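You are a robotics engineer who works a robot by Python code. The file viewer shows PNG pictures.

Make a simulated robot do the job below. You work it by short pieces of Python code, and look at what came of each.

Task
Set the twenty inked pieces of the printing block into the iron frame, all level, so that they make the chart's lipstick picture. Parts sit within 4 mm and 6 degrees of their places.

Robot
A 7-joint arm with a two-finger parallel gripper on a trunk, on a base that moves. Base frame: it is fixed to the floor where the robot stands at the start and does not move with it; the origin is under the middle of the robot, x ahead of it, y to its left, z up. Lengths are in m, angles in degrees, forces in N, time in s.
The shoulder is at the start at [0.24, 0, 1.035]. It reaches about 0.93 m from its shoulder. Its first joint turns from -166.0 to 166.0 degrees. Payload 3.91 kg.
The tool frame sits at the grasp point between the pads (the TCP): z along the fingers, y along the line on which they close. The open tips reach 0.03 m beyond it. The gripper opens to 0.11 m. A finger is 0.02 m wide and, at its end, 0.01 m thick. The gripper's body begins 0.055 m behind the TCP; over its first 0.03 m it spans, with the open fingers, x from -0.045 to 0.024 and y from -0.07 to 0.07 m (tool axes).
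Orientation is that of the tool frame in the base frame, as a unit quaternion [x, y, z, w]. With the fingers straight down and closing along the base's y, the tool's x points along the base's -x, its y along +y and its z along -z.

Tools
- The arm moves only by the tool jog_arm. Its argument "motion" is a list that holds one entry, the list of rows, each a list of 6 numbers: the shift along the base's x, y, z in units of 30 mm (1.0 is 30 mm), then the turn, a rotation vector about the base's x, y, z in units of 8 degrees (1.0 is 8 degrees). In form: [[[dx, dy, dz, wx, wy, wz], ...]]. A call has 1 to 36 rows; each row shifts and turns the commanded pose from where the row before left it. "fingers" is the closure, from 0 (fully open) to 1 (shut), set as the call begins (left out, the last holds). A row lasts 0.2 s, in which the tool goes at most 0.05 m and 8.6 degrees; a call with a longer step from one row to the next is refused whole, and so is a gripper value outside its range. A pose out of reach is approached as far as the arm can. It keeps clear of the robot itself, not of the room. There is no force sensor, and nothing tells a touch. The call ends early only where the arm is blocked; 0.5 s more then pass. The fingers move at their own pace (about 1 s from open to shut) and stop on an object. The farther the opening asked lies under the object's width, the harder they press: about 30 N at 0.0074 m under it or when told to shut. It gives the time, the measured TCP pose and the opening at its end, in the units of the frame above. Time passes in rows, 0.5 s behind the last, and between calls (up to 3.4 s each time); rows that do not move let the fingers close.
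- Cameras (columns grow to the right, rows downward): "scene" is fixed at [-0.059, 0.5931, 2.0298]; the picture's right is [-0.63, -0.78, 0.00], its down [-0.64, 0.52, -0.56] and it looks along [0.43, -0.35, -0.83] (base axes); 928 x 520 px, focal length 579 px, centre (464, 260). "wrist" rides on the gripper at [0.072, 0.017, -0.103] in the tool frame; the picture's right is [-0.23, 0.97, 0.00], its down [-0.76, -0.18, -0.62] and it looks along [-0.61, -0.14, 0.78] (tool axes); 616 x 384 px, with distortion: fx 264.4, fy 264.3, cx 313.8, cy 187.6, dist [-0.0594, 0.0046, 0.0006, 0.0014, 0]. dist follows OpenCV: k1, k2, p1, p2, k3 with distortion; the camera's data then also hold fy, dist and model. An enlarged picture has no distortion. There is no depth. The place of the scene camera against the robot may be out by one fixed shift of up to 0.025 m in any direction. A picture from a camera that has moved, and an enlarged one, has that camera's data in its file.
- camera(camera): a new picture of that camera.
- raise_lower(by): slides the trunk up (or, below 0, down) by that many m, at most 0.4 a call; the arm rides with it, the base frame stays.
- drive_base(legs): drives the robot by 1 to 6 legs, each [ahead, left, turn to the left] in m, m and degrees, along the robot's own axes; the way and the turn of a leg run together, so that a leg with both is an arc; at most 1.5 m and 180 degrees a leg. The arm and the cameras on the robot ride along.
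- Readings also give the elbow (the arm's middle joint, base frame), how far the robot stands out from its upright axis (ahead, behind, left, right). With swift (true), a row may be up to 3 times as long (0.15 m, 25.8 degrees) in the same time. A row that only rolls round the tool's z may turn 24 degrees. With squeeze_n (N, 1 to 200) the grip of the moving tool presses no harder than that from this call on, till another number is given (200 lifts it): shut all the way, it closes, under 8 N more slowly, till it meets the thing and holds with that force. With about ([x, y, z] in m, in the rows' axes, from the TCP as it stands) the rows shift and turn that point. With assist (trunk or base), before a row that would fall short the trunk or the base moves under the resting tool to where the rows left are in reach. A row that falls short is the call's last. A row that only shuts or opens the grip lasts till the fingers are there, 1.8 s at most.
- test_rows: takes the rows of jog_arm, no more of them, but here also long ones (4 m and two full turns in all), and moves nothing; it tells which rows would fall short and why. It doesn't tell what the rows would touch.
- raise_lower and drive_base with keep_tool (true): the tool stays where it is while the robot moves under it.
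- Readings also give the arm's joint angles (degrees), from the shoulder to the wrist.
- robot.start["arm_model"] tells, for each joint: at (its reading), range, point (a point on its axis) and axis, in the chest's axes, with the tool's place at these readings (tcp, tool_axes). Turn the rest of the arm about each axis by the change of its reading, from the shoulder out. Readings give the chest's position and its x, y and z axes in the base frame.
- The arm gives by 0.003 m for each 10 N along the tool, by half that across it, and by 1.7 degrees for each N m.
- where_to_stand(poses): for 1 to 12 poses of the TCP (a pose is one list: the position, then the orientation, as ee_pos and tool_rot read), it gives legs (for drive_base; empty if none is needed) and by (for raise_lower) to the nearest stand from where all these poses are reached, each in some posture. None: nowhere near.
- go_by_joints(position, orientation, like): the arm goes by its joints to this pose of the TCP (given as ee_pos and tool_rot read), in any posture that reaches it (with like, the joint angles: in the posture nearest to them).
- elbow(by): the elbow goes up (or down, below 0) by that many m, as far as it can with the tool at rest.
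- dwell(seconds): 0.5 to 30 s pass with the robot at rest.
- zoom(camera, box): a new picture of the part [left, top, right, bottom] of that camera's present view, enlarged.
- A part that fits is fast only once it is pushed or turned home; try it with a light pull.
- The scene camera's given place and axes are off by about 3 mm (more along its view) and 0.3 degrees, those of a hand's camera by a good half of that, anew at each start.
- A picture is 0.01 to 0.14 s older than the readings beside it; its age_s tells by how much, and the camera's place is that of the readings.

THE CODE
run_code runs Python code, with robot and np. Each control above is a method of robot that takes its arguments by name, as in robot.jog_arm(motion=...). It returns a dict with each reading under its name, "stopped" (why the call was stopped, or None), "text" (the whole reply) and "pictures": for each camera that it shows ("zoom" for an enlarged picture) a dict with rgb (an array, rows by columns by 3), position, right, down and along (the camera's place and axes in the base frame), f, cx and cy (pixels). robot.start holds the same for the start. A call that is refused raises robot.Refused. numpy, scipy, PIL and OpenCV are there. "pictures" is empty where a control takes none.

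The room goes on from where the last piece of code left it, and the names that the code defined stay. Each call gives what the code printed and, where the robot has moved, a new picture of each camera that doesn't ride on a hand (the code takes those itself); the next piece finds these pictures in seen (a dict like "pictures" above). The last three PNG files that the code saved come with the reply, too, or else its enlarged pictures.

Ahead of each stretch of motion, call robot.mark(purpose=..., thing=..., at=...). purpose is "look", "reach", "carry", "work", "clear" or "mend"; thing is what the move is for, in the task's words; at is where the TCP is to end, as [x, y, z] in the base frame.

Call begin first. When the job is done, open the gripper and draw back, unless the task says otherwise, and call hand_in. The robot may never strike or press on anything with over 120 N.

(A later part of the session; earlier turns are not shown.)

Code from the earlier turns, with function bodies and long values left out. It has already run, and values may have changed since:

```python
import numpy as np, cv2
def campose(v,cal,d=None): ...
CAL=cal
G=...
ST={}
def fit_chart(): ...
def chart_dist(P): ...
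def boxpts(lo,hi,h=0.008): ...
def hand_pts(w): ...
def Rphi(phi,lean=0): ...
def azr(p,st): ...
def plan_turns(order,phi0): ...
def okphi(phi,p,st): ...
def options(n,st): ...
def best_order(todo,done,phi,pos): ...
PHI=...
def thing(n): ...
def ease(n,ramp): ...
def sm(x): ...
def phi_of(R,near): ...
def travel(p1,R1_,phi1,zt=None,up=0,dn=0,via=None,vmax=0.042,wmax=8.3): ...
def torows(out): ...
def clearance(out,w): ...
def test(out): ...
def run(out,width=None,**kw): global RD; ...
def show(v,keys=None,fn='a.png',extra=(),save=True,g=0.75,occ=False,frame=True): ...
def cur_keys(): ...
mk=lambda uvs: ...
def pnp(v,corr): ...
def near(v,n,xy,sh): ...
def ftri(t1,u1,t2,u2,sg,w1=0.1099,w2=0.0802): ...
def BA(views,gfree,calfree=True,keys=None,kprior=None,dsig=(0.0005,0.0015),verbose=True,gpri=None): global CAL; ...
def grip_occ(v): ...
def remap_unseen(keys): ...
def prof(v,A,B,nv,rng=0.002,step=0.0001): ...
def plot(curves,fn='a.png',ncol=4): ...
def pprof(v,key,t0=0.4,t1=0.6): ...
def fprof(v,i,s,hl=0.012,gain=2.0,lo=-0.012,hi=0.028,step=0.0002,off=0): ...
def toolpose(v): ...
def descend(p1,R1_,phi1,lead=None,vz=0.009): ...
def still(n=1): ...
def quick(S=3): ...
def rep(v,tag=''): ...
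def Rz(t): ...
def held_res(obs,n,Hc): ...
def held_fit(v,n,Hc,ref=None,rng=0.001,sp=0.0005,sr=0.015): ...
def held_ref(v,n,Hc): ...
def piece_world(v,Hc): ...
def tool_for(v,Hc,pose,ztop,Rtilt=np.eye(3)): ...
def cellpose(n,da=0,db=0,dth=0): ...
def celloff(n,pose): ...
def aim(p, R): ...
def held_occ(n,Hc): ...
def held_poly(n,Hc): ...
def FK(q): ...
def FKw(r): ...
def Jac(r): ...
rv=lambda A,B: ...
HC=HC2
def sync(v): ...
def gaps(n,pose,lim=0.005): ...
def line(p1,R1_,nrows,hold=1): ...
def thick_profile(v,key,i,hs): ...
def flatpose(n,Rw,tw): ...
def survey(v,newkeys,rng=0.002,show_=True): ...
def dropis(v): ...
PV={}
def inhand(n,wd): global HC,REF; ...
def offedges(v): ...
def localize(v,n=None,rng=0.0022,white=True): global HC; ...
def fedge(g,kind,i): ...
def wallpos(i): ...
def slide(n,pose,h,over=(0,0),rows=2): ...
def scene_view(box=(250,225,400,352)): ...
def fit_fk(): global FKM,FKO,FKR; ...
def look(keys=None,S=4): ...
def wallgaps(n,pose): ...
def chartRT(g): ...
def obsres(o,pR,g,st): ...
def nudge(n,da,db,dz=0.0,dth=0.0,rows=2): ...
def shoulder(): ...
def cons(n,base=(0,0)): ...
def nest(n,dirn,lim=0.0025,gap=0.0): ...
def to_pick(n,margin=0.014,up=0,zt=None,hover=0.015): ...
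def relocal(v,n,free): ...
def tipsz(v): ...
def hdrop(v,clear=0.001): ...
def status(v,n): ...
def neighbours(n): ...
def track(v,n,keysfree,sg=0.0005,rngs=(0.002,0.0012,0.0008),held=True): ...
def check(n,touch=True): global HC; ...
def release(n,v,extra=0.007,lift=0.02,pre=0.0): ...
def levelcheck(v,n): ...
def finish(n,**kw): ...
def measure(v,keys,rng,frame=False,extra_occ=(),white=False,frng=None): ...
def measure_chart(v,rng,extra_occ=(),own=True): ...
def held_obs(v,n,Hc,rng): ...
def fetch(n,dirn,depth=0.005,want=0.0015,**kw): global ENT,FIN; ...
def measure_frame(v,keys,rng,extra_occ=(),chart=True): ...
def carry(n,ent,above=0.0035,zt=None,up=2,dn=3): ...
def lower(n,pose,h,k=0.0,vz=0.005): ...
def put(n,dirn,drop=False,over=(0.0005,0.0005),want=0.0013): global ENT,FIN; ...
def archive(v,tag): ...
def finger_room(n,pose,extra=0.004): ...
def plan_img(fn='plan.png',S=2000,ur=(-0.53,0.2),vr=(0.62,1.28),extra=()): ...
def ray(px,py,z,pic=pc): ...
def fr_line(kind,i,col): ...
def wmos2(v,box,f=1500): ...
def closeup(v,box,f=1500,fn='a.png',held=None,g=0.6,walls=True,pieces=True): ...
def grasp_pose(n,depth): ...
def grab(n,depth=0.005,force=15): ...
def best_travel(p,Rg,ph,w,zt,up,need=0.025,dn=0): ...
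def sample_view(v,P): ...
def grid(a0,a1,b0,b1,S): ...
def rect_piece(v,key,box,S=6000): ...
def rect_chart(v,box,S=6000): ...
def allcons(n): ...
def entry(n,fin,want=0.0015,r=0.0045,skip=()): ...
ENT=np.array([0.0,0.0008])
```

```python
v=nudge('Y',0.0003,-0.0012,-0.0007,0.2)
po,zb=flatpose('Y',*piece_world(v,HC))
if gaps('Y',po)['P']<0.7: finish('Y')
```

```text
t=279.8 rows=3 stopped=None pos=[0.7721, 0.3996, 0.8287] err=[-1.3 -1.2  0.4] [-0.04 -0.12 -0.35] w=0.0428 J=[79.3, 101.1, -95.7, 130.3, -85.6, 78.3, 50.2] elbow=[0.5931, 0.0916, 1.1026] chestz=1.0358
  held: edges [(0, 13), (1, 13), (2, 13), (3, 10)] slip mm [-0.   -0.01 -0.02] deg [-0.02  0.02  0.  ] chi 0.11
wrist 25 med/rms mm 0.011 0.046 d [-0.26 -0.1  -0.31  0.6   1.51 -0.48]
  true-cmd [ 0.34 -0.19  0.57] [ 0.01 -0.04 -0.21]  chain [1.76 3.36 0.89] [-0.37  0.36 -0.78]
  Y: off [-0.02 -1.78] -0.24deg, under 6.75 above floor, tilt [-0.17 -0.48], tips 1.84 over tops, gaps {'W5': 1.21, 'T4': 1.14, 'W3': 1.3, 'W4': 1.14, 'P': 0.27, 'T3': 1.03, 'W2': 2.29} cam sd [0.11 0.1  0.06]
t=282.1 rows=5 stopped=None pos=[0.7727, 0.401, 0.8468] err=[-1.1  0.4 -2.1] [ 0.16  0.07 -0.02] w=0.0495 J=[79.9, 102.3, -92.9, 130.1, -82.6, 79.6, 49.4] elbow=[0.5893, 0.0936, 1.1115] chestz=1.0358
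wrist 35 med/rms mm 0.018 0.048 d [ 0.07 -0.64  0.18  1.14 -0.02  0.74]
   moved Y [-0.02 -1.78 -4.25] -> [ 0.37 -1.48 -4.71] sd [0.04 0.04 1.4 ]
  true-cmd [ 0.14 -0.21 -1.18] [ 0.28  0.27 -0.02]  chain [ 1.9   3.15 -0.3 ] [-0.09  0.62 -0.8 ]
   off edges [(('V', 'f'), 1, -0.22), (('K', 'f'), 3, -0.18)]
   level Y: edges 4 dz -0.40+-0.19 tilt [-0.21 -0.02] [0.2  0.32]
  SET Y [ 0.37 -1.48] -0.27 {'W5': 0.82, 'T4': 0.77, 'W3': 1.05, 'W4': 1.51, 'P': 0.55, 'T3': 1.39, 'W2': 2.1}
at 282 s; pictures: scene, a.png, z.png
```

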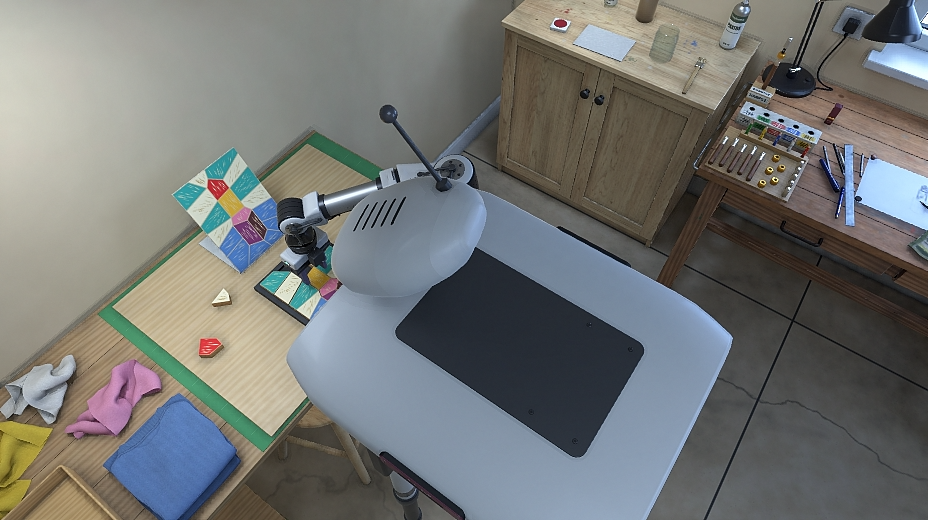

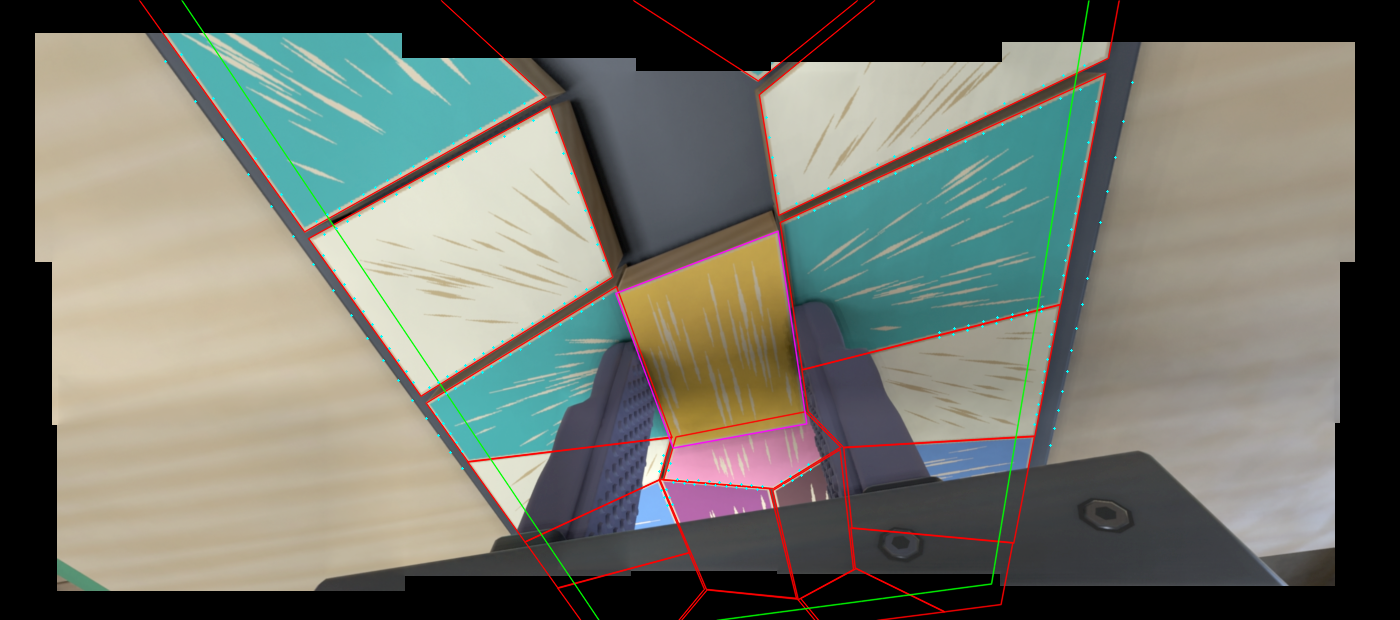

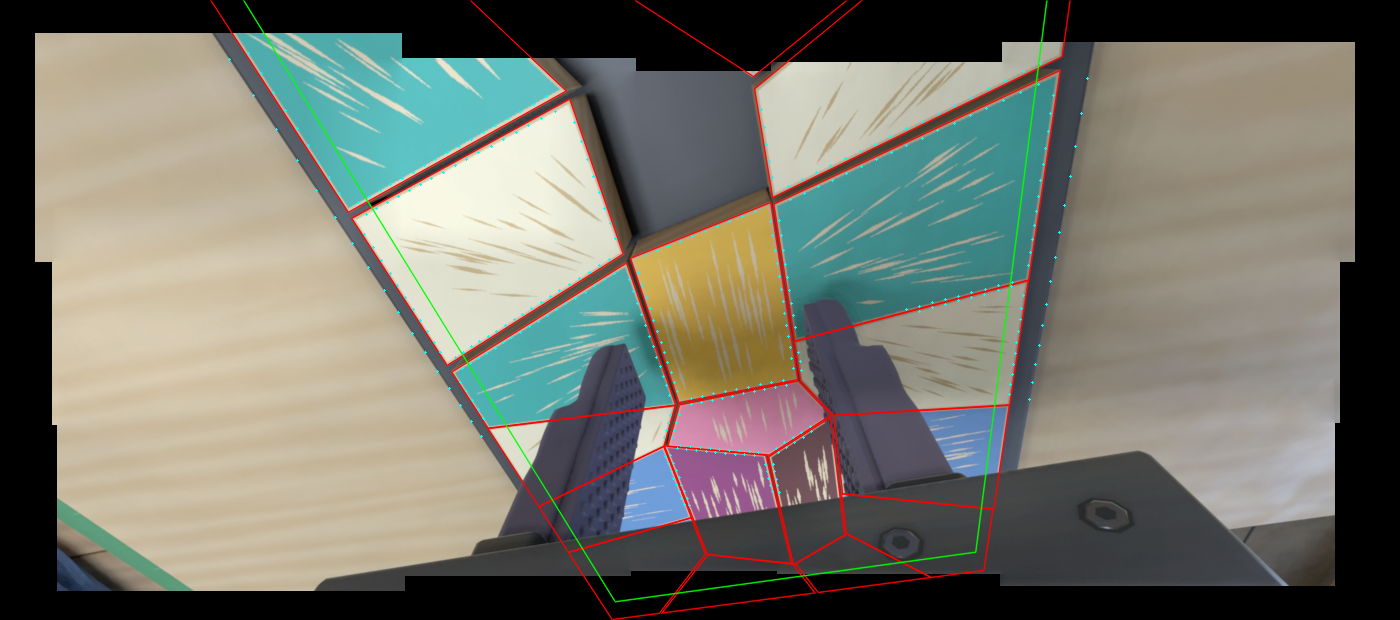

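```python
PHI['R']=(52,196); CH0=np.array([0.0013,0.0028,0.0003])
v=to_pick('R'); v=grab('R',depth=0.004)
ENT=entry('R',np.array([0,-0.0003]),0.003); print(ENT,gaps('R',cellpose('R',*ENT)))
v=carry('R',ENT,above=0.0038)
```

```text
R rows 12 phi 52 chart 0.116 0.0 0.0 every row is in reach
t=284.8 rows=12 stopped=None pos=[0.7775, 0.6973, 0.8331] err=[ 1.4 -1.1 -1. ] [-0.31 -0.15  0.03] w=0.0574 J=[29.6, 99.3, -96.3, 108.0, -83.1, 81.6, 40.8] elbow=[0.7582, 0.3438, 1.0877] chestz=1.0341
wrist 5 med/rms mm 0.026 0.026 d [ 0.54  0.42 -0.37  0.26  0.29  0.58]
   ('R', 'b') shift [-0.19  1.53] 0.13 deg sd [0.52 0.52 1.99]
  true-cmd [ 1.42  2.7  -0.07] [-0.36 -0.03  0.05]  chain [ 3.32  5.85 -0.37] [-0.44  0.59 -0.75]
  room [(0.0069, 'R'), (0.076, 'W1')]
  pred [-1.21 -1.83  0.4 ]
t=286.0 rows=5 stopped=None pos=[0.7733, 0.6975, 0.815] err=[-3.8 -4.2  0.3] [ 0.05 -0.36 -0.2 ] w=0.0574 J=[29.7, 98.1, -98.1, 108.7, -85.3, 79.8, 41.6] elbow=[0.7601, 0.3435, 1.0785] chestz=1.034
wrist 5 med/rms mm 0.018 0.026 d [0.12 1.6  0.49 0.64 0.6  0.45]
  true-cmd [-1.68 -1.    0.5 ] [ 0.08 -0.37 -0.18]  chain [1.64 4.85 0.14] [-0.37  0.23 -0.93]
  depth before closing 3.89
t=287.3 rows=1 stopped=None pos=[0.7733, 0.6974, 0.815] err=[-2.1 -3.3 -0.2] [-0.03  0.01 -0.02] w=0.0428 J=[29.7, 98.1, -98.1, 108.7, -85.3, 79.8, 41.6] elbow=[0.7601, 0.3435, 1.0785] chestz=1.034
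wrist 3 med/rms mm 0.013 0.017 d [ 0.76  0.85  0.14 -0.24  0.06  0.47]
  ref res [(0, 13, -0.009), (1, 7, -0.022), (2, 11, -0.007), (3, 6, -0.012), (4, 12, -0.114)]
  true-cmd [ 0.66 -0.91 -0.33] [-0.05 -0.02 -0.02]  chain [ 2.3   3.93 -0.19] [-0.41  0.21 -0.95]
  width 42.8 of 43.5, depth 4.22, moved [ 0.03 -0.24] -0.18 cam sd [0.49 0.49 0.15 0.96 0.97 1.2 ]
[-0.0001 -0.0003] {'T1': 1.99, 'T2': 1.89, 'T4': 2.71, 'W3': 0.96, 'T3': 2.54, 'W2': 0.99, 'Y': 1.7}
R carry rows 25 phi 196 chart 0.104 0.0 0.0 every row is in reach
t=292.6 rows=25 stopped=None pos=[0.8202, 0.4125, 0.8447] err=[-2.3 -2.1 -0. ] [-0.12 -0.08 -0.13] w=0.0428 J=[73.5, 92.5, -88.8, 120.7, -86.9, 89.8, -133.0] elbow=[0.6234, 0.1107, 1.0487] chestz=1.0314
  held: edges [(0, 13), (1, 7), (2, 11), (3, 6), (4, 12)] slip mm [ 0.    0.03 -0.03] deg [-0.01 -0.03 -0.  ] chi 0.06
wrist 22 med/rms mm 0.010 0.028 d [-0.35 -0.78  0.54  0.87 -0.59 -1.1 ]
  true-cmd [-3.16 -1.48 -0.39] [-0.19 -0.1  -0.  ]  chain [-0.86  2.45 -0.58] [-0.6   0.11 -0.95]
  R: off [ 0.65 -3.68] -0.00deg, under 23.38 above floor, tilt [-0.24 -0.04], tips 17.27 over tops, gaps {'T1': 4.98, 'T2': 4.08, 'T4': 0.57, 'W3': 0.25, 'T3': 1.72, 'W2': 1.74, 'Y': -1.75} cam sd [0.12 0.08 0.07]
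at 293 s; pictures: scene, g.png, a.png
```

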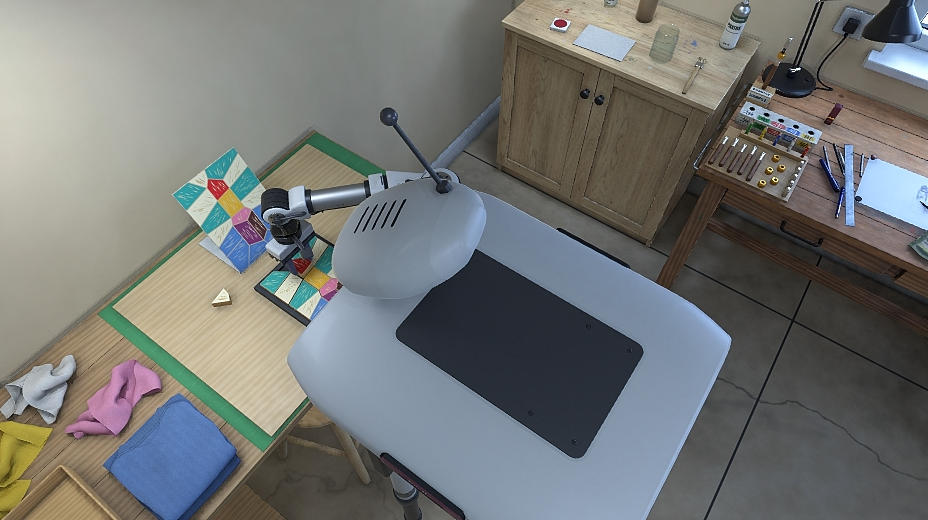

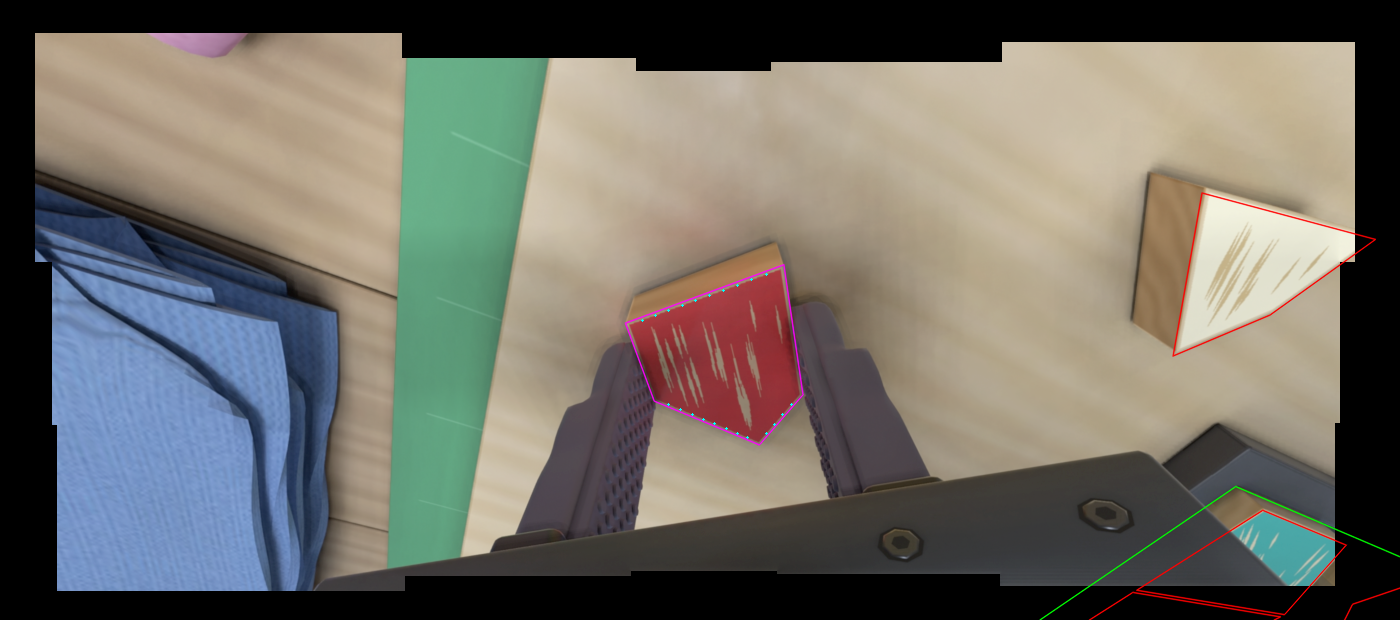

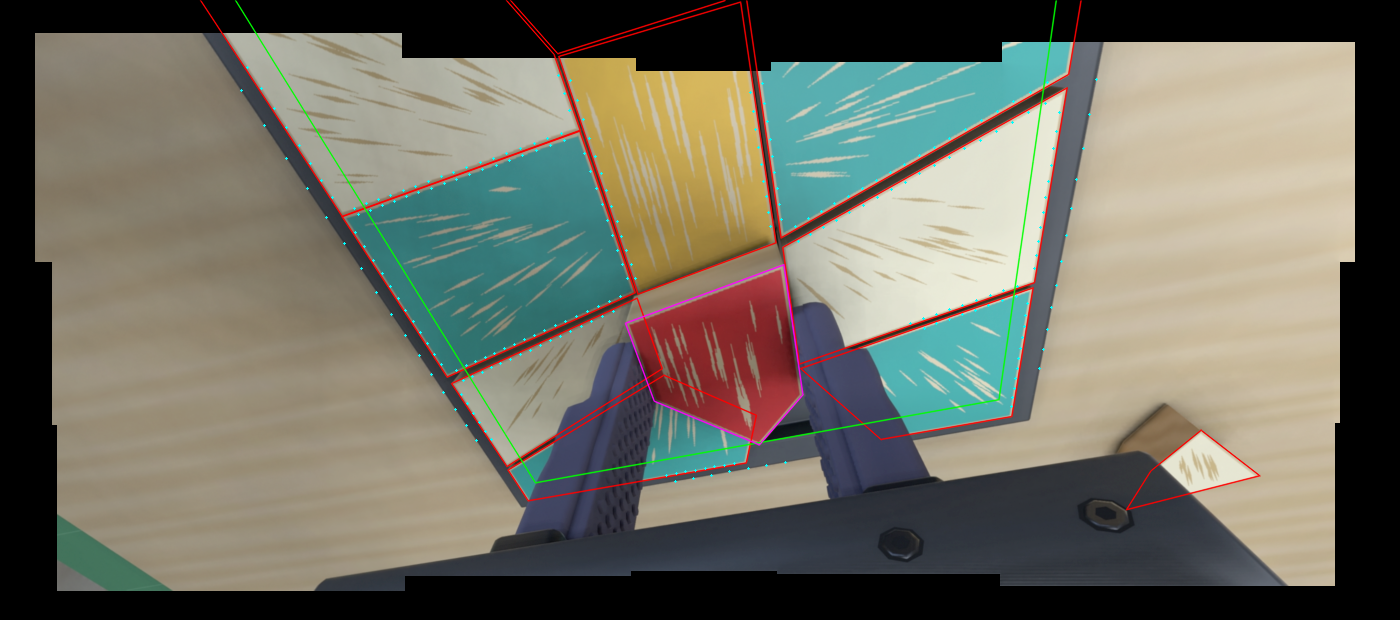

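```python
v=slide('R',cellpose('R',-0.0001,-0.0007),0.0203,rows=2)
```

```text
move [ 2.74  1.35 -3.08] [0.22 0.1  0.  ]
t=293.5 rows=3 stopped=None pos=[0.822, 0.4136, 0.8403] err=[-0.1 -0.8 -0.9] [-0.15 -0.08 -0.14] w=0.0428 J=[73.2, 92.3, -89.3, 120.4, -87.4, 89.5, -133.0] elbow=[0.6261, 0.1102, 1.0467] chestz=1.0314
  held: edges [(0, 13), (1, 7), (2, 11), (3, 6), (4, 12)] slip mm [ 0.  0. -0.] deg [ 0.  0. -0.] chi 0.05
wrist 22 med/rms mm 0.010 0.027 d [-0.02 -0.36 -0.24  0.87 -0.82  0.7 ]
  true-cmd [-0.73 -0.18 -1.01] [-0.24 -0.1  -0.01]  chain [-1.59  2.27 -1.59] [-0.84  0.01 -0.95]
  R: off [ 0.08 -1.42] -0.01deg, under 19.28 above floor, tilt [-0.25 -0.03], tips 13.18 over tops, gaps {'T1': 3.0, 'T2': 2.75, 'T4': 1.58, 'W3': 0.81, 'T3': 1.37, 'W2': 1.16, 'Y': 0.55} cam sd [0.12 0.09 0.06]
at 293 s; pictures: scene, a.png
```

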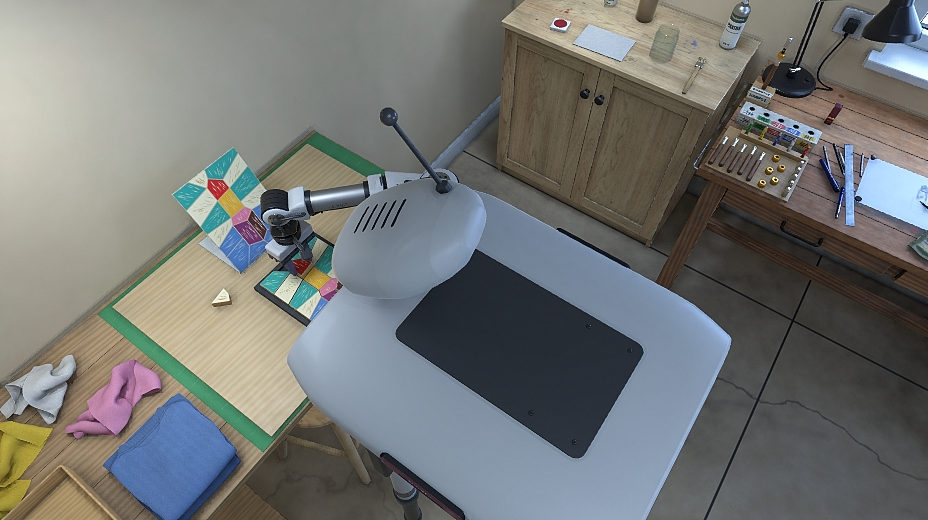

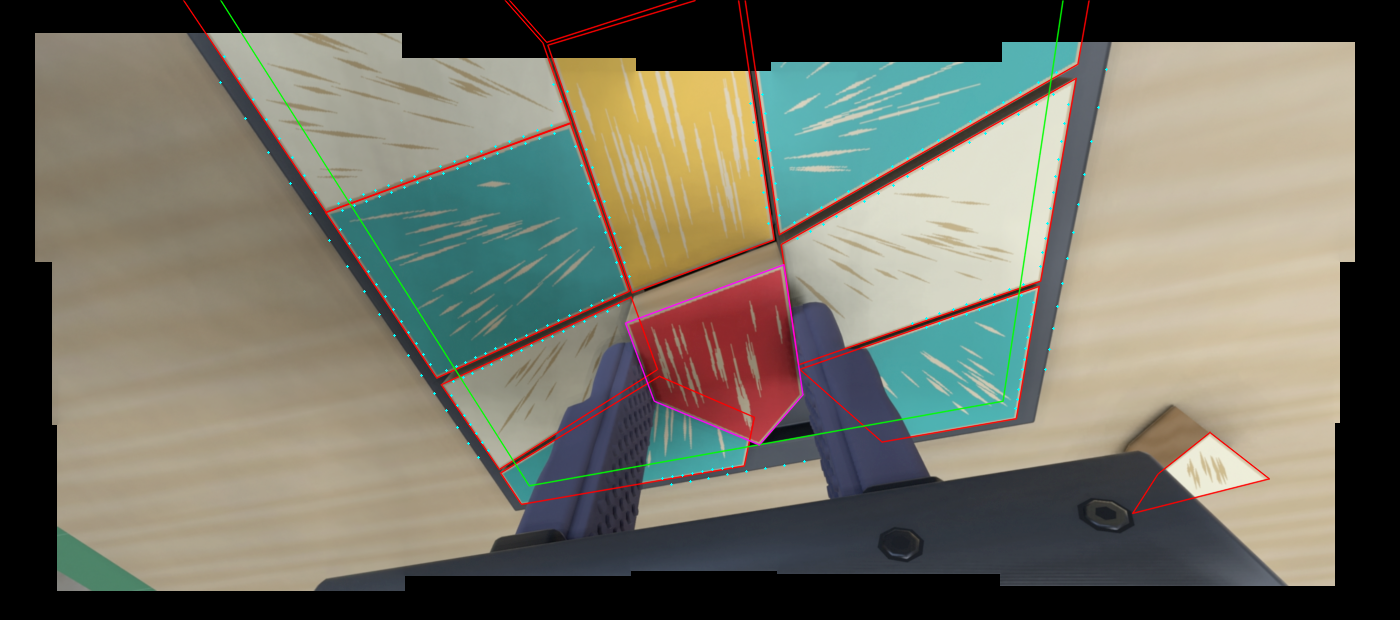

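```python
v=lower('R',cellpose('R',0.0,-0.0014),hdrop(PV['R'][-1],0.0012),vz=0.004)
```

```text
move [  0.08  -0.1  -11.86] pred [0. 0. 0.]
t=294.5 rows=5 stopped=None pos=[0.8243, 0.4131, 0.832] err=[ 2.9 -1.   3.6] [0.15 0.3  0.56] w=0.0428 J=[73.0, 91.6, -90.3, 119.8, -88.1, 88.9, -134.0] elbow=[0.6251, 0.11, 1.0445] chestz=1.0314
  held: edges [(0, 13), (1, 7), (2, 11), (3, 6), (4, 12)] slip mm [-0. -0.  0.] deg [ 0. -0. -0.] chi 0.05
wrist 23 med/rms mm 0.010 0.030 d [-0.42  0.16  0.36  0.45 -0.8  -1.42]
  true-cmd [1.71 0.27 2.88] [0.07 0.22 0.53]  chain [0.12 2.54 1.29] [-0.76  0.23 -0.42]
  R: off [0.09 0.15] 0.53deg, under 10.31 above floor, tilt [0.13 0.19], tips 3.99 over tops, gaps {'T1': 1.92, 'T2': 1.54, 'T4': 3.32, 'W3': 0.84, 'T3': 2.74, 'W2': 1.05, 'Y': 1.9} cam sd [0.11 0.08 0.06]
at 295 s; pictures: scene, a.png
```

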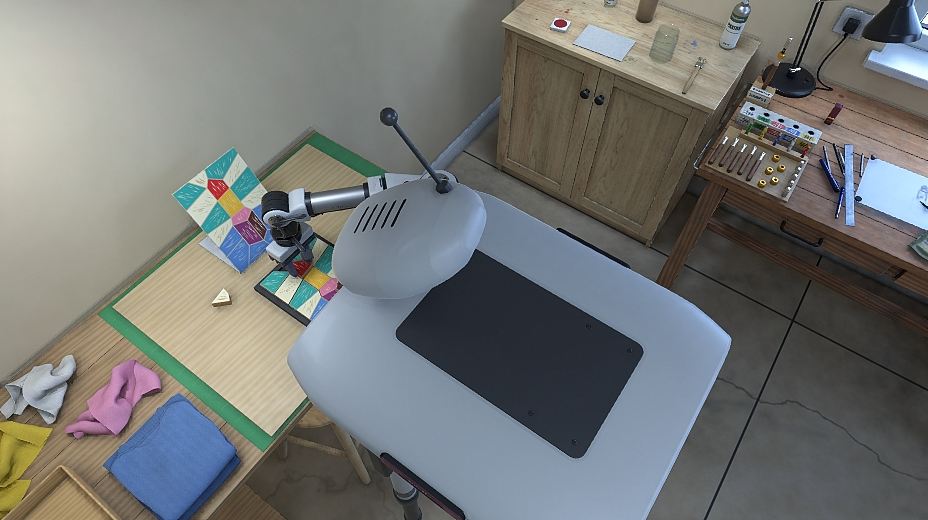

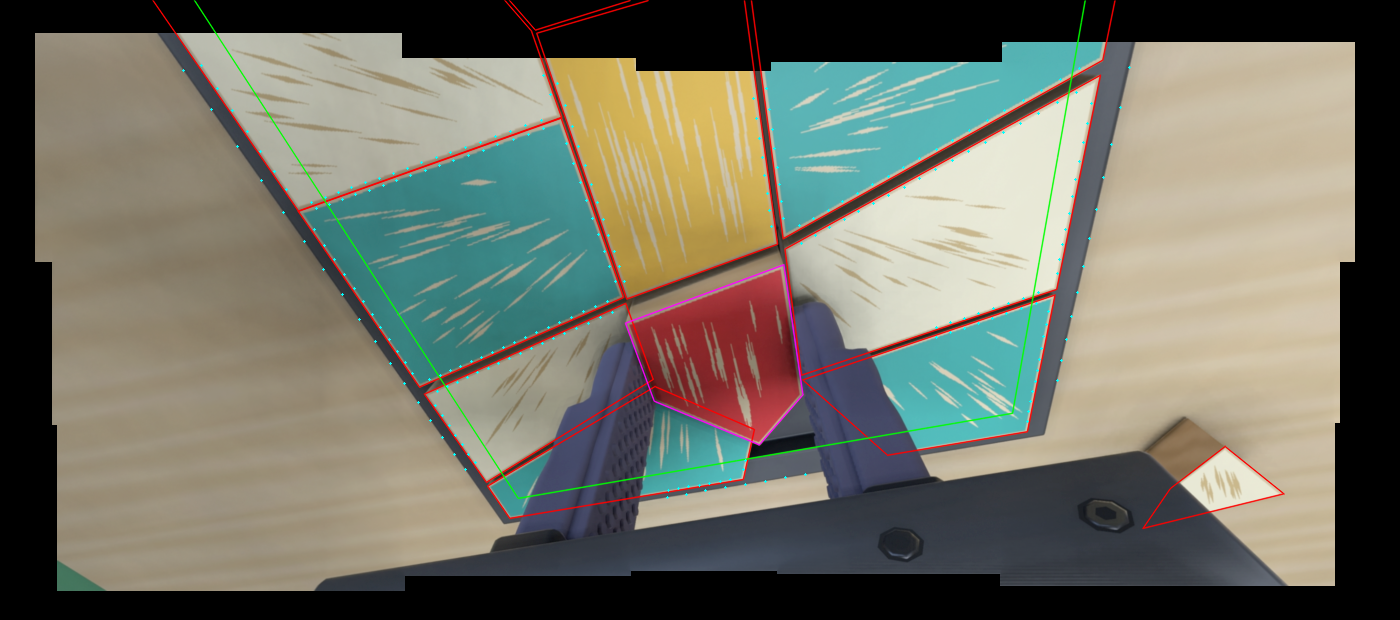

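```python
v=slide('R',cellpose('R',0.0003,-0.0016),hdrop(PV['R'][-1],0.0014))
```

```text
move [-1.82 -0.61 -2.68] [-0.07 -0.21 -0.53]
t=295.2 rows=3 stopped=None pos=[0.8215, 0.4136, 0.8274] err=[ 0.2 -0.2 -1.2] [ 0.13  0.41 -0.14] w=0.0428 J=[73.2, 91.3, -90.8, 120.2, -88.6, 88.6, -133.3] elbow=[0.6258, 0.1101, 1.0387] chestz=1.0314
  held: edges [(0, 13), (1, 7), (2, 11), (3, 6), (4, 12)] slip mm [ 0.  0. -0.] deg [-0.01 -0.01 -0.  ] chi 0.06
wrist 23 med/rms mm 0.011 0.031 d [0.5  0.7  0.46 0.27 1.03 0.46]
  true-cmd [-0.02  0.18 -1.05] [0.06 0.16 0.02]  chain [0.1  2.72 0.24] [-0.7   0.39 -0.4 ]
  R: off [ 0.04 -1.69] 0.02deg, under 6.58 above floor, tilt [0.09 0.15], tips 0.28 over tops, gaps {'T1': 3.15, 'T2': 3.03, 'T4': 1.35, 'W3': 0.72, 'T3': 1.15, 'W2': 1.12, 'Y': 0.29} cam sd [0.11 0.08 0.06]
at 295 s; pictures: scene, a.png
```

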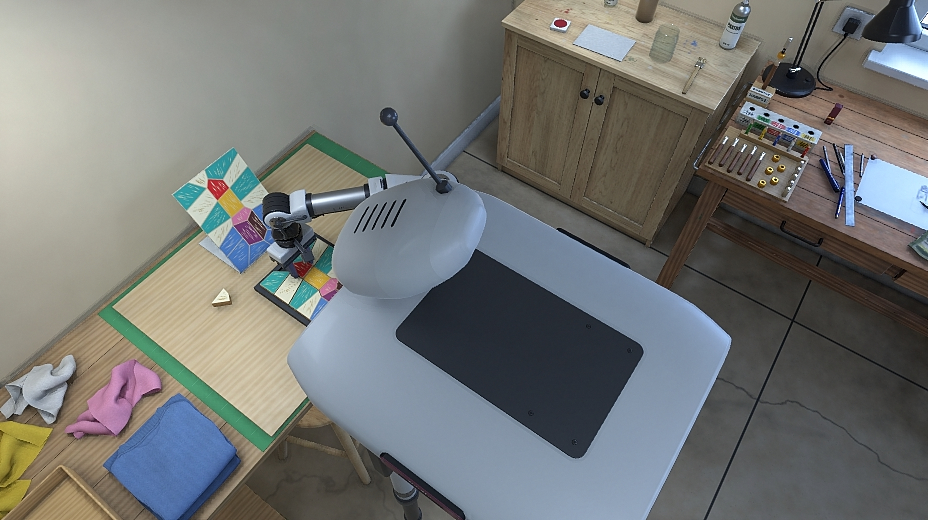

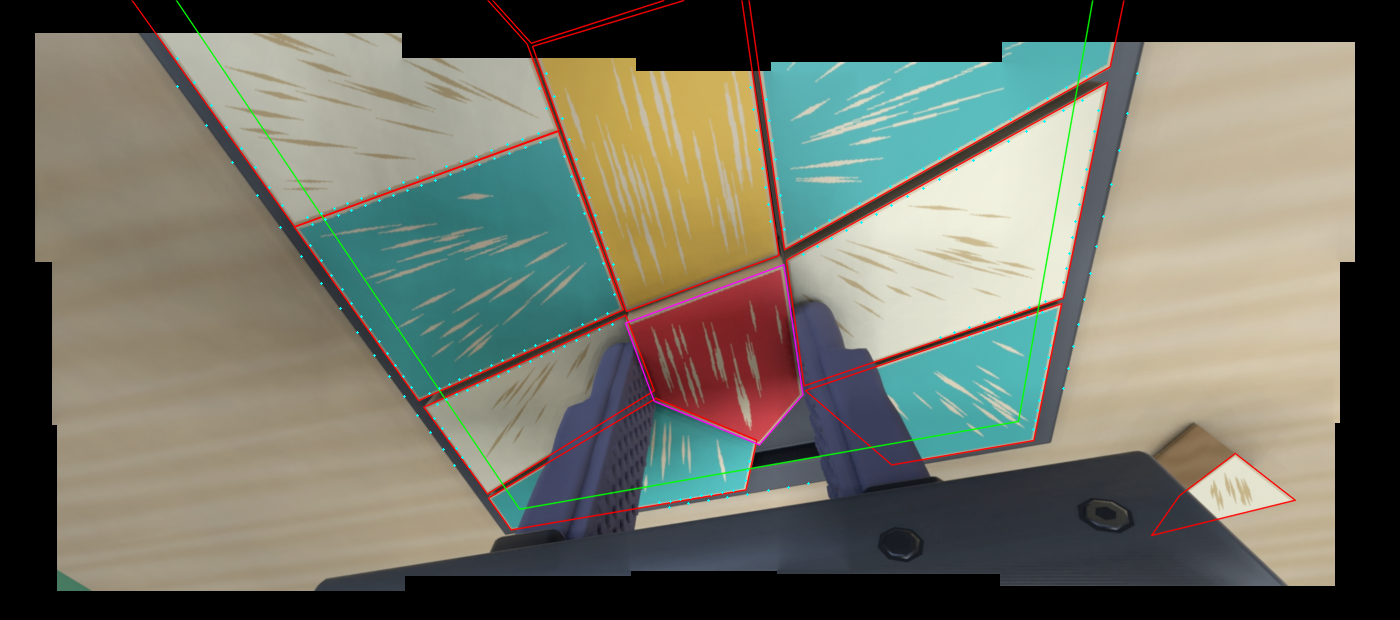

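```python
finish('R')
print([(k_,np.round(A[np.argmax(A[:,2])]*[1,1,1000],2).tolist()) for k_,A in allcons('W1').items()])
p,Rg,ph,wd=grasp_pose('W1',0.004); print(ph,chart_dist(hand_pts(wd+0.014)@Rg.T+p).min())
```

```text
t=296.9 rows=5 stopped=None pos=[0.823, 0.4132, 0.846] err=[ 1.7 -0.8 -1.5] [ 0.25 -0.19 -0.28] w=0.0496 J=[73.4, 92.6, -88.5, 120.2, -86.4, 89.6, -133.1] elbow=[0.6271, 0.1109, 1.0503] chestz=1.0314
wrist 32 med/rms mm 0.019 0.035 d [ 0.21 -0.41  0.85  1.37 -0.51 -0.82]
   moved R [ 0.04 -1.69  0.3 ] -> [-0.14 -1.56 -9.69] sd [0.06 0.04 1.76]
  true-cmd [ 0.1   0.19 -0.84] [ 0.2  -0.21 -0.29]  chain [ 0.19  2.91 -0.59] [-0.5   0.18 -0.69]
   level R: edges 5 dz -0.63+-0.17 tilt [0.29 0.14] [0.21 0.33]
  SET R [-0.14 -1.56] -0.56 {'T1': 2.93, 'T2': 2.76, 'T4': 1.56, 'W3': 0.76, 'T3': 1.53, 'W2': 0.77, 'Y': 0.5}
[('far', [0.0, -1.0, 0.93]), ('T1', [0.83, 0.56, 0.26]), ('T2', [-0.94, 0.34, 0.65]), ('W2', [0.83, 0.56, 1.11]), ('R', [-0.7, 0.71, 1.45])]
116.72622948869277 0.04462425245679745
at 297 s; pictures: scene, z.png
```

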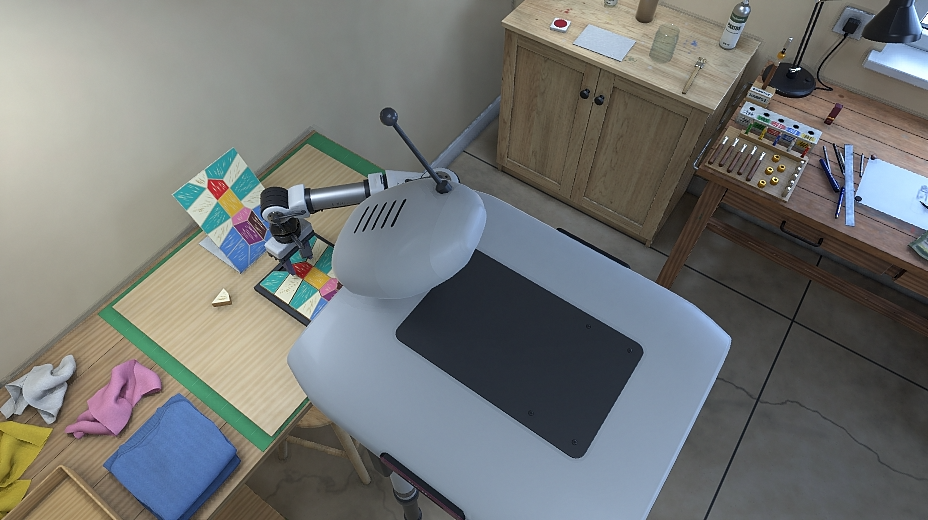

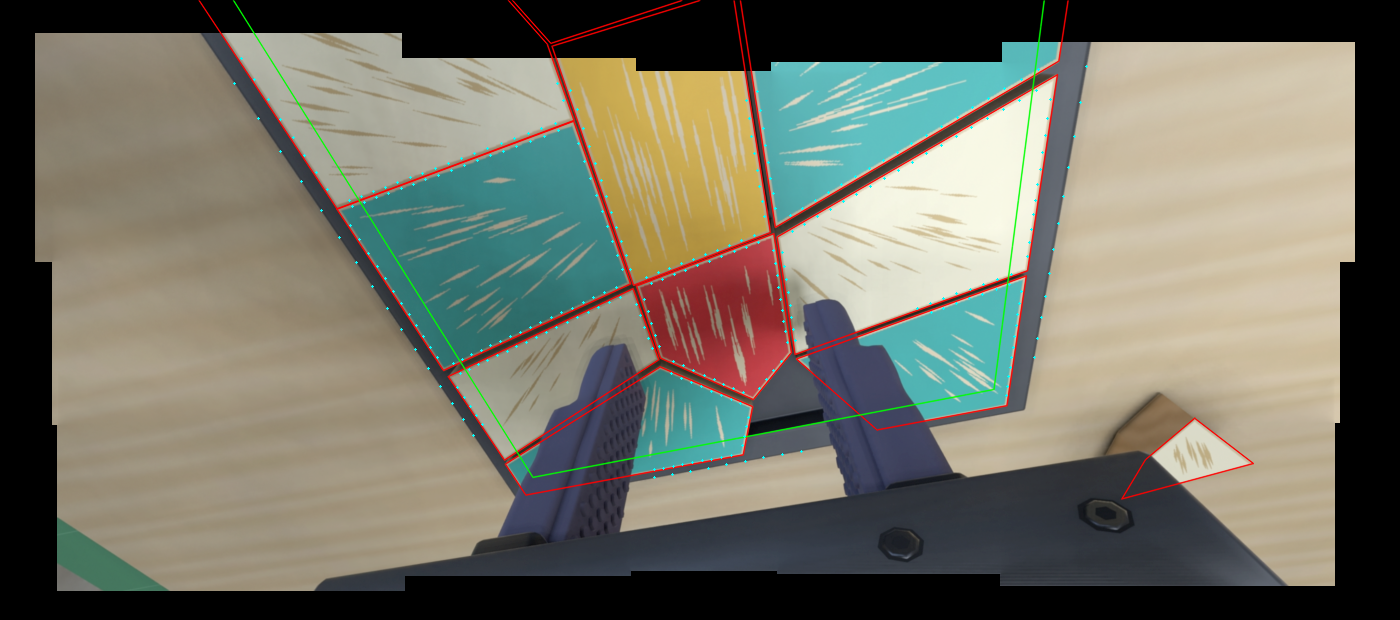

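```python
CH0=np.array([0.0008,0.003,0.0001])
v=to_pick('W1')
print([(o['key'],o['i'],len(o['xy']),round(float(obsres(o,campose(v,CAL),G,ST).mean()*1000),2)) for o in v['obs']])
v=grab('W1',depth=0.0033)
ENT=np.array([-0.0001,0.003]); print(gaps('W1',cellpose('W1',*ENT)))
v=carry('W1',ENT,above=0.0038)
```

```text
W1 rows 12 phi 117 chart 0.047 0.0 0.0 every row is in reach
t=299.6 rows=12 stopped=None pos=[0.8751, 0.6093, 0.8333] err=[ 0.6  0.2 -0.8] [-0.14  0.22 -0.07] w=0.0517 J=[40.9, 93.1, -92.3, 99.9, -87.1, 87.3, -42.3] elbow=[0.7427, 0.2743, 1.054] chestz=1.0367
wrist 20 med/rms mm 0.046 0.080 d [ 0.61  0.36  1.2   0.51  0.68 -1.47]
   ('W1', 'b') shift [0.35 0.33] -0.18 deg sd [0.1  0.11 1.76]
  true-cmd [0.12 1.49 0.72] [-0.13  0.26 -0.12]  chain [0.32 4.4  0.13] [-0.63  0.44 -0.81]
[(('B4', 'f'), 3, 3, -0.09), (('B3', 'f'), 1, 3, -0.14), (('B3', 'f'), 3, 8, 0.05), (('B3', 'f'), 4, 6, -0.05), (('B1', 'f'), 0, 8, 0.01), (('B1', 'f'), 2, 7, -0.06), (('B1', 'f'), 3, 6, 0.0), (('W4', 'f'), 0, 7, 0.1), (('W4', 'f'), 2, 5, 0.09), (('W4', 'f'), 3, 9, 0.1), (('T3', 'f'), 0, 5, -0.01), (('T3', 'f'), 2, 4, -0.04), (('T3', 'f'), 3, 5, -0.04), (('W2', 'f'), 0, 4, -0.0), (('W2', 'f'), 3, 5, -0.01), (('W1', 'b'), 0, 4, -0.01), (('W1', 'b'), 1, 4, -0.03), (('W1', 'b'), 2, 11, -0.04), (('W1', 'b'), 3, 10, -0.04), (('F', 'of'), 3, 21, 0.13)]
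  room [(0.0071, 'W1')]
  pred [ 0.29 -0.84 -0.02]
t=300.8 rows=5 stopped=None pos=[0.875, 0.6082, 0.8142] err=[ 0.5 -2.1 -1.6] [ 0.26 -0.02  0.02] w=0.0517 J=[41.2, 91.7, -94.0, 100.2, -89.0, 85.5, -42.3] elbow=[0.7416, 0.2695, 1.0452] chestz=1.0367
wrist 7 med/rms mm 0.032 0.087 d [-0.86  0.96  0.81 -0.93  0.21 -0.91]
  true-cmd [ 0.56 -0.37 -0.79] [ 0.2  -0.09  0.1 ]  chain [ 0.88  4.03 -0.66] [-0.43  0.35 -0.71]
  depth before closing 4.07
t=302.0 rows=1 stopped=None pos=[0.875, 0.6082, 0.8142] err=[-0.1 -1.7 -0.8] [ 0.05  0.06 -0.09] w=0.0362 J=[41.2, 91.7, -94.0, 100.2, -89.0, 85.5, -42.3] elbow=[0.7416, 0.2695, 1.0452] chestz=1.0367
wrist 8 med/rms mm 0.034 0.080 d [-0.33  0.58  0.6  -0.42  0.25 -1.25]
  ref res [(0, 6, -0.037), (1, 6, -0.005), (2, 5, -0.068), (3, 13, -0.03)]
  true-cmd [ 0.51 -0.33 -0.26] [ 0.03  0.   -0.02]  chain [ 1.39  3.7  -0.92] [-0.4   0.35 -0.73]
  width 36.2 of 37.4, depth 4.33, moved [ 0.78 -0.1 ] 0.2 cam sd [0.47 0.28 0.2  0.88 0.75 0.93]
{'far': -2.07, 'T1': 1.87, 'T2': 1.78, 'W2': 3.6, 'R': 3.67}
W1 carry rows 13 phi 106 chart 0.045 0.0 0.0 every row is in reach
t=304.8 rows=13 stopped=None pos=[0.8534, 0.4446, 0.8439] err=[-0.8 -1.  -0.7] [-0.26 -0.12  0.18] w=0.0362 J=[66.2, 94.5, -90.5, 114.1, -86.3, 87.6, -42.4] elbow=[0.6599, 0.1398, 1.0621] chestz=1.0333
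  held: edges [(0, 6), (1, 6), (2, 5), (3, 13)] slip mm [-0.    0.01  0.  ] deg [ 0.03 -0.    0.01] chi 0.15
wrist 81 med/rms mm 0.023 0.075 d [ 0.51  1.58  0.65 -1.84  0.29 -1.49]
   moved R [-0.14 -1.56 -9.69] -> [-0.05 -1.77 -8.99] sd [0.11 0.13 7.06]
  true-cmd [-1.14  1.46 -0.3 ] [-0.2  -0.04  0.2 ]  chain [ 0.25  5.16 -1.22] [-0.6   0.31 -0.52]
  W1: off [-1.67  2.31] 0.21deg, under 23.50 above floor, tilt [-0.21 -0.02], tips 17.24 over tops, gaps {'far': -1.42, 'T1': 0.2, 'T2': 3.05, 'W2': 3.16, 'R': 4.41} cam sd [0.04 0.03 0.02]
   off edges [(('V', 'f'), 1, -0.21), (('K', 'f'), 3, -0.17), (('F', 'ot'), 2, 0.25), (('F', 'ot'), 3, 0.3)]
at 305 s; pictures: scene, g.png, a.png
```

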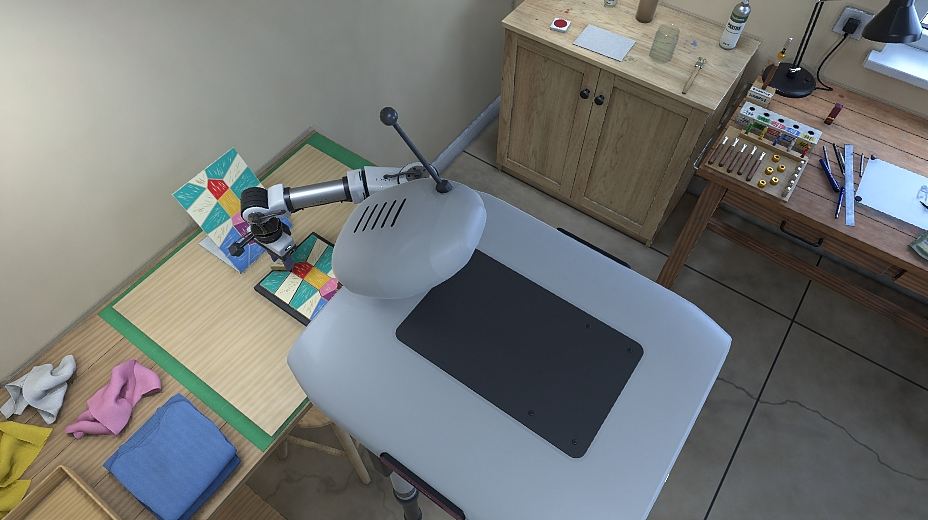

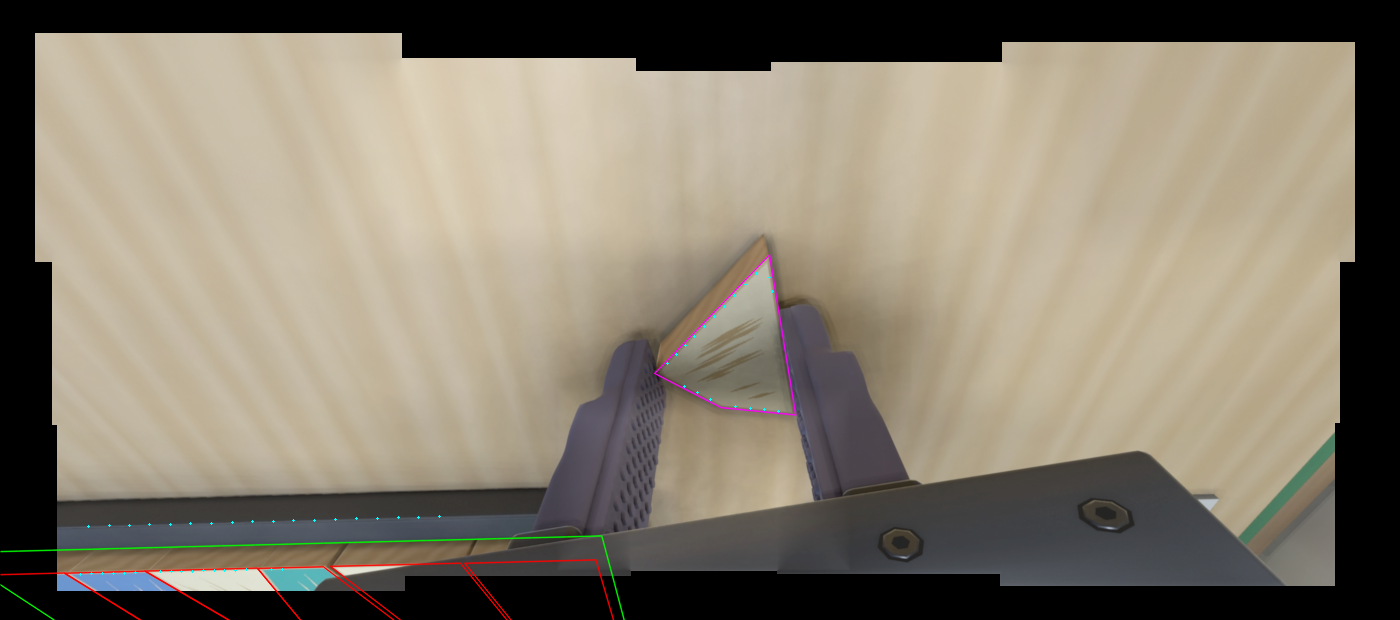

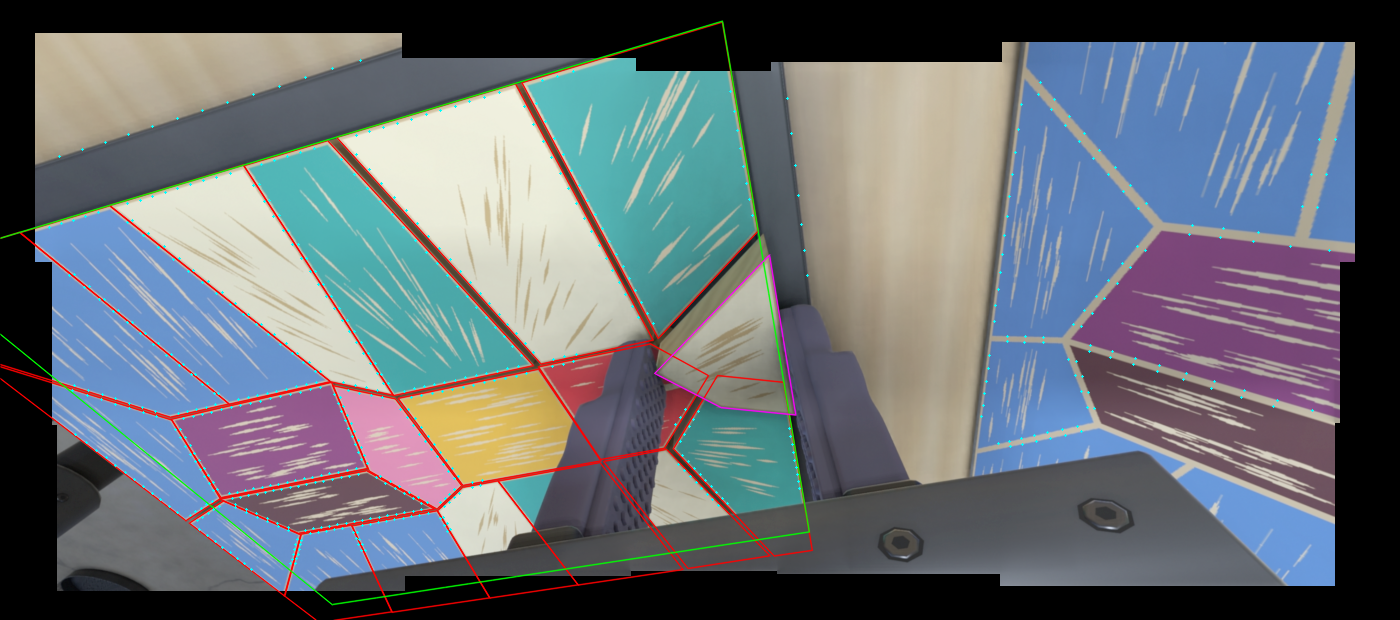

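```python
v=lower('W1',cellpose('W1',-0.0006,0.0024),0.0116,vz=0.004)
```

```text
move [  0.43  -1.14 -11.9 ] pred [0. 0. 0.]
t=306.0 rows=5 stopped=None pos=[0.8525, 0.4433, 0.832] err=[-1.  -2.6 -0.4] [ 0.09  0.3  -0.23] w=0.0362 J=[66.5, 93.6, -91.7, 114.0, -87.1, 86.8, -42.4] elbow=[0.6602, 0.1374, 1.0541] chestz=1.0333
  held: edges [(0, 6), (1, 6), (2, 5), (3, 13)] slip mm [ 0. -0.  0.] deg [-0.01 -0.   -0.01] chi 0.14
wrist 76 med/rms mm 0.021 0.075 d [-0.24  1.11 -0.28  0.18  0.41 -1.12]
   moved T1 [-0.62  0.96  1.27] -> [-0.45  0.97  1.53] sd [0.09 0.23 1.62]
  true-cmd [-0.62 -1.76  0.2 ] [ 0.08  0.36 -0.29]  chain [-0.38  3.4  -1.02] [-0.52  0.67 -0.82]
  W1: off [0.81 1.06] -0.30deg, under 11.77 above floor, tilt [0.17 0.34], tips 5.49 over tops, gaps {'far': -0.26, 'T1': 1.21, 'T2': 0.13, 'W2': 2.25, 'R': 1.98} cam sd [0.03 0.03 0.02]
   off edges [(('V', 'f'), 1, -0.21), (('K', 'f'), 3, -0.16), (('F', 'ot'), 2, 0.24), (('F', 'ot'), 3, 0.3)]
at 306 s; pictures: scene, a.png
```

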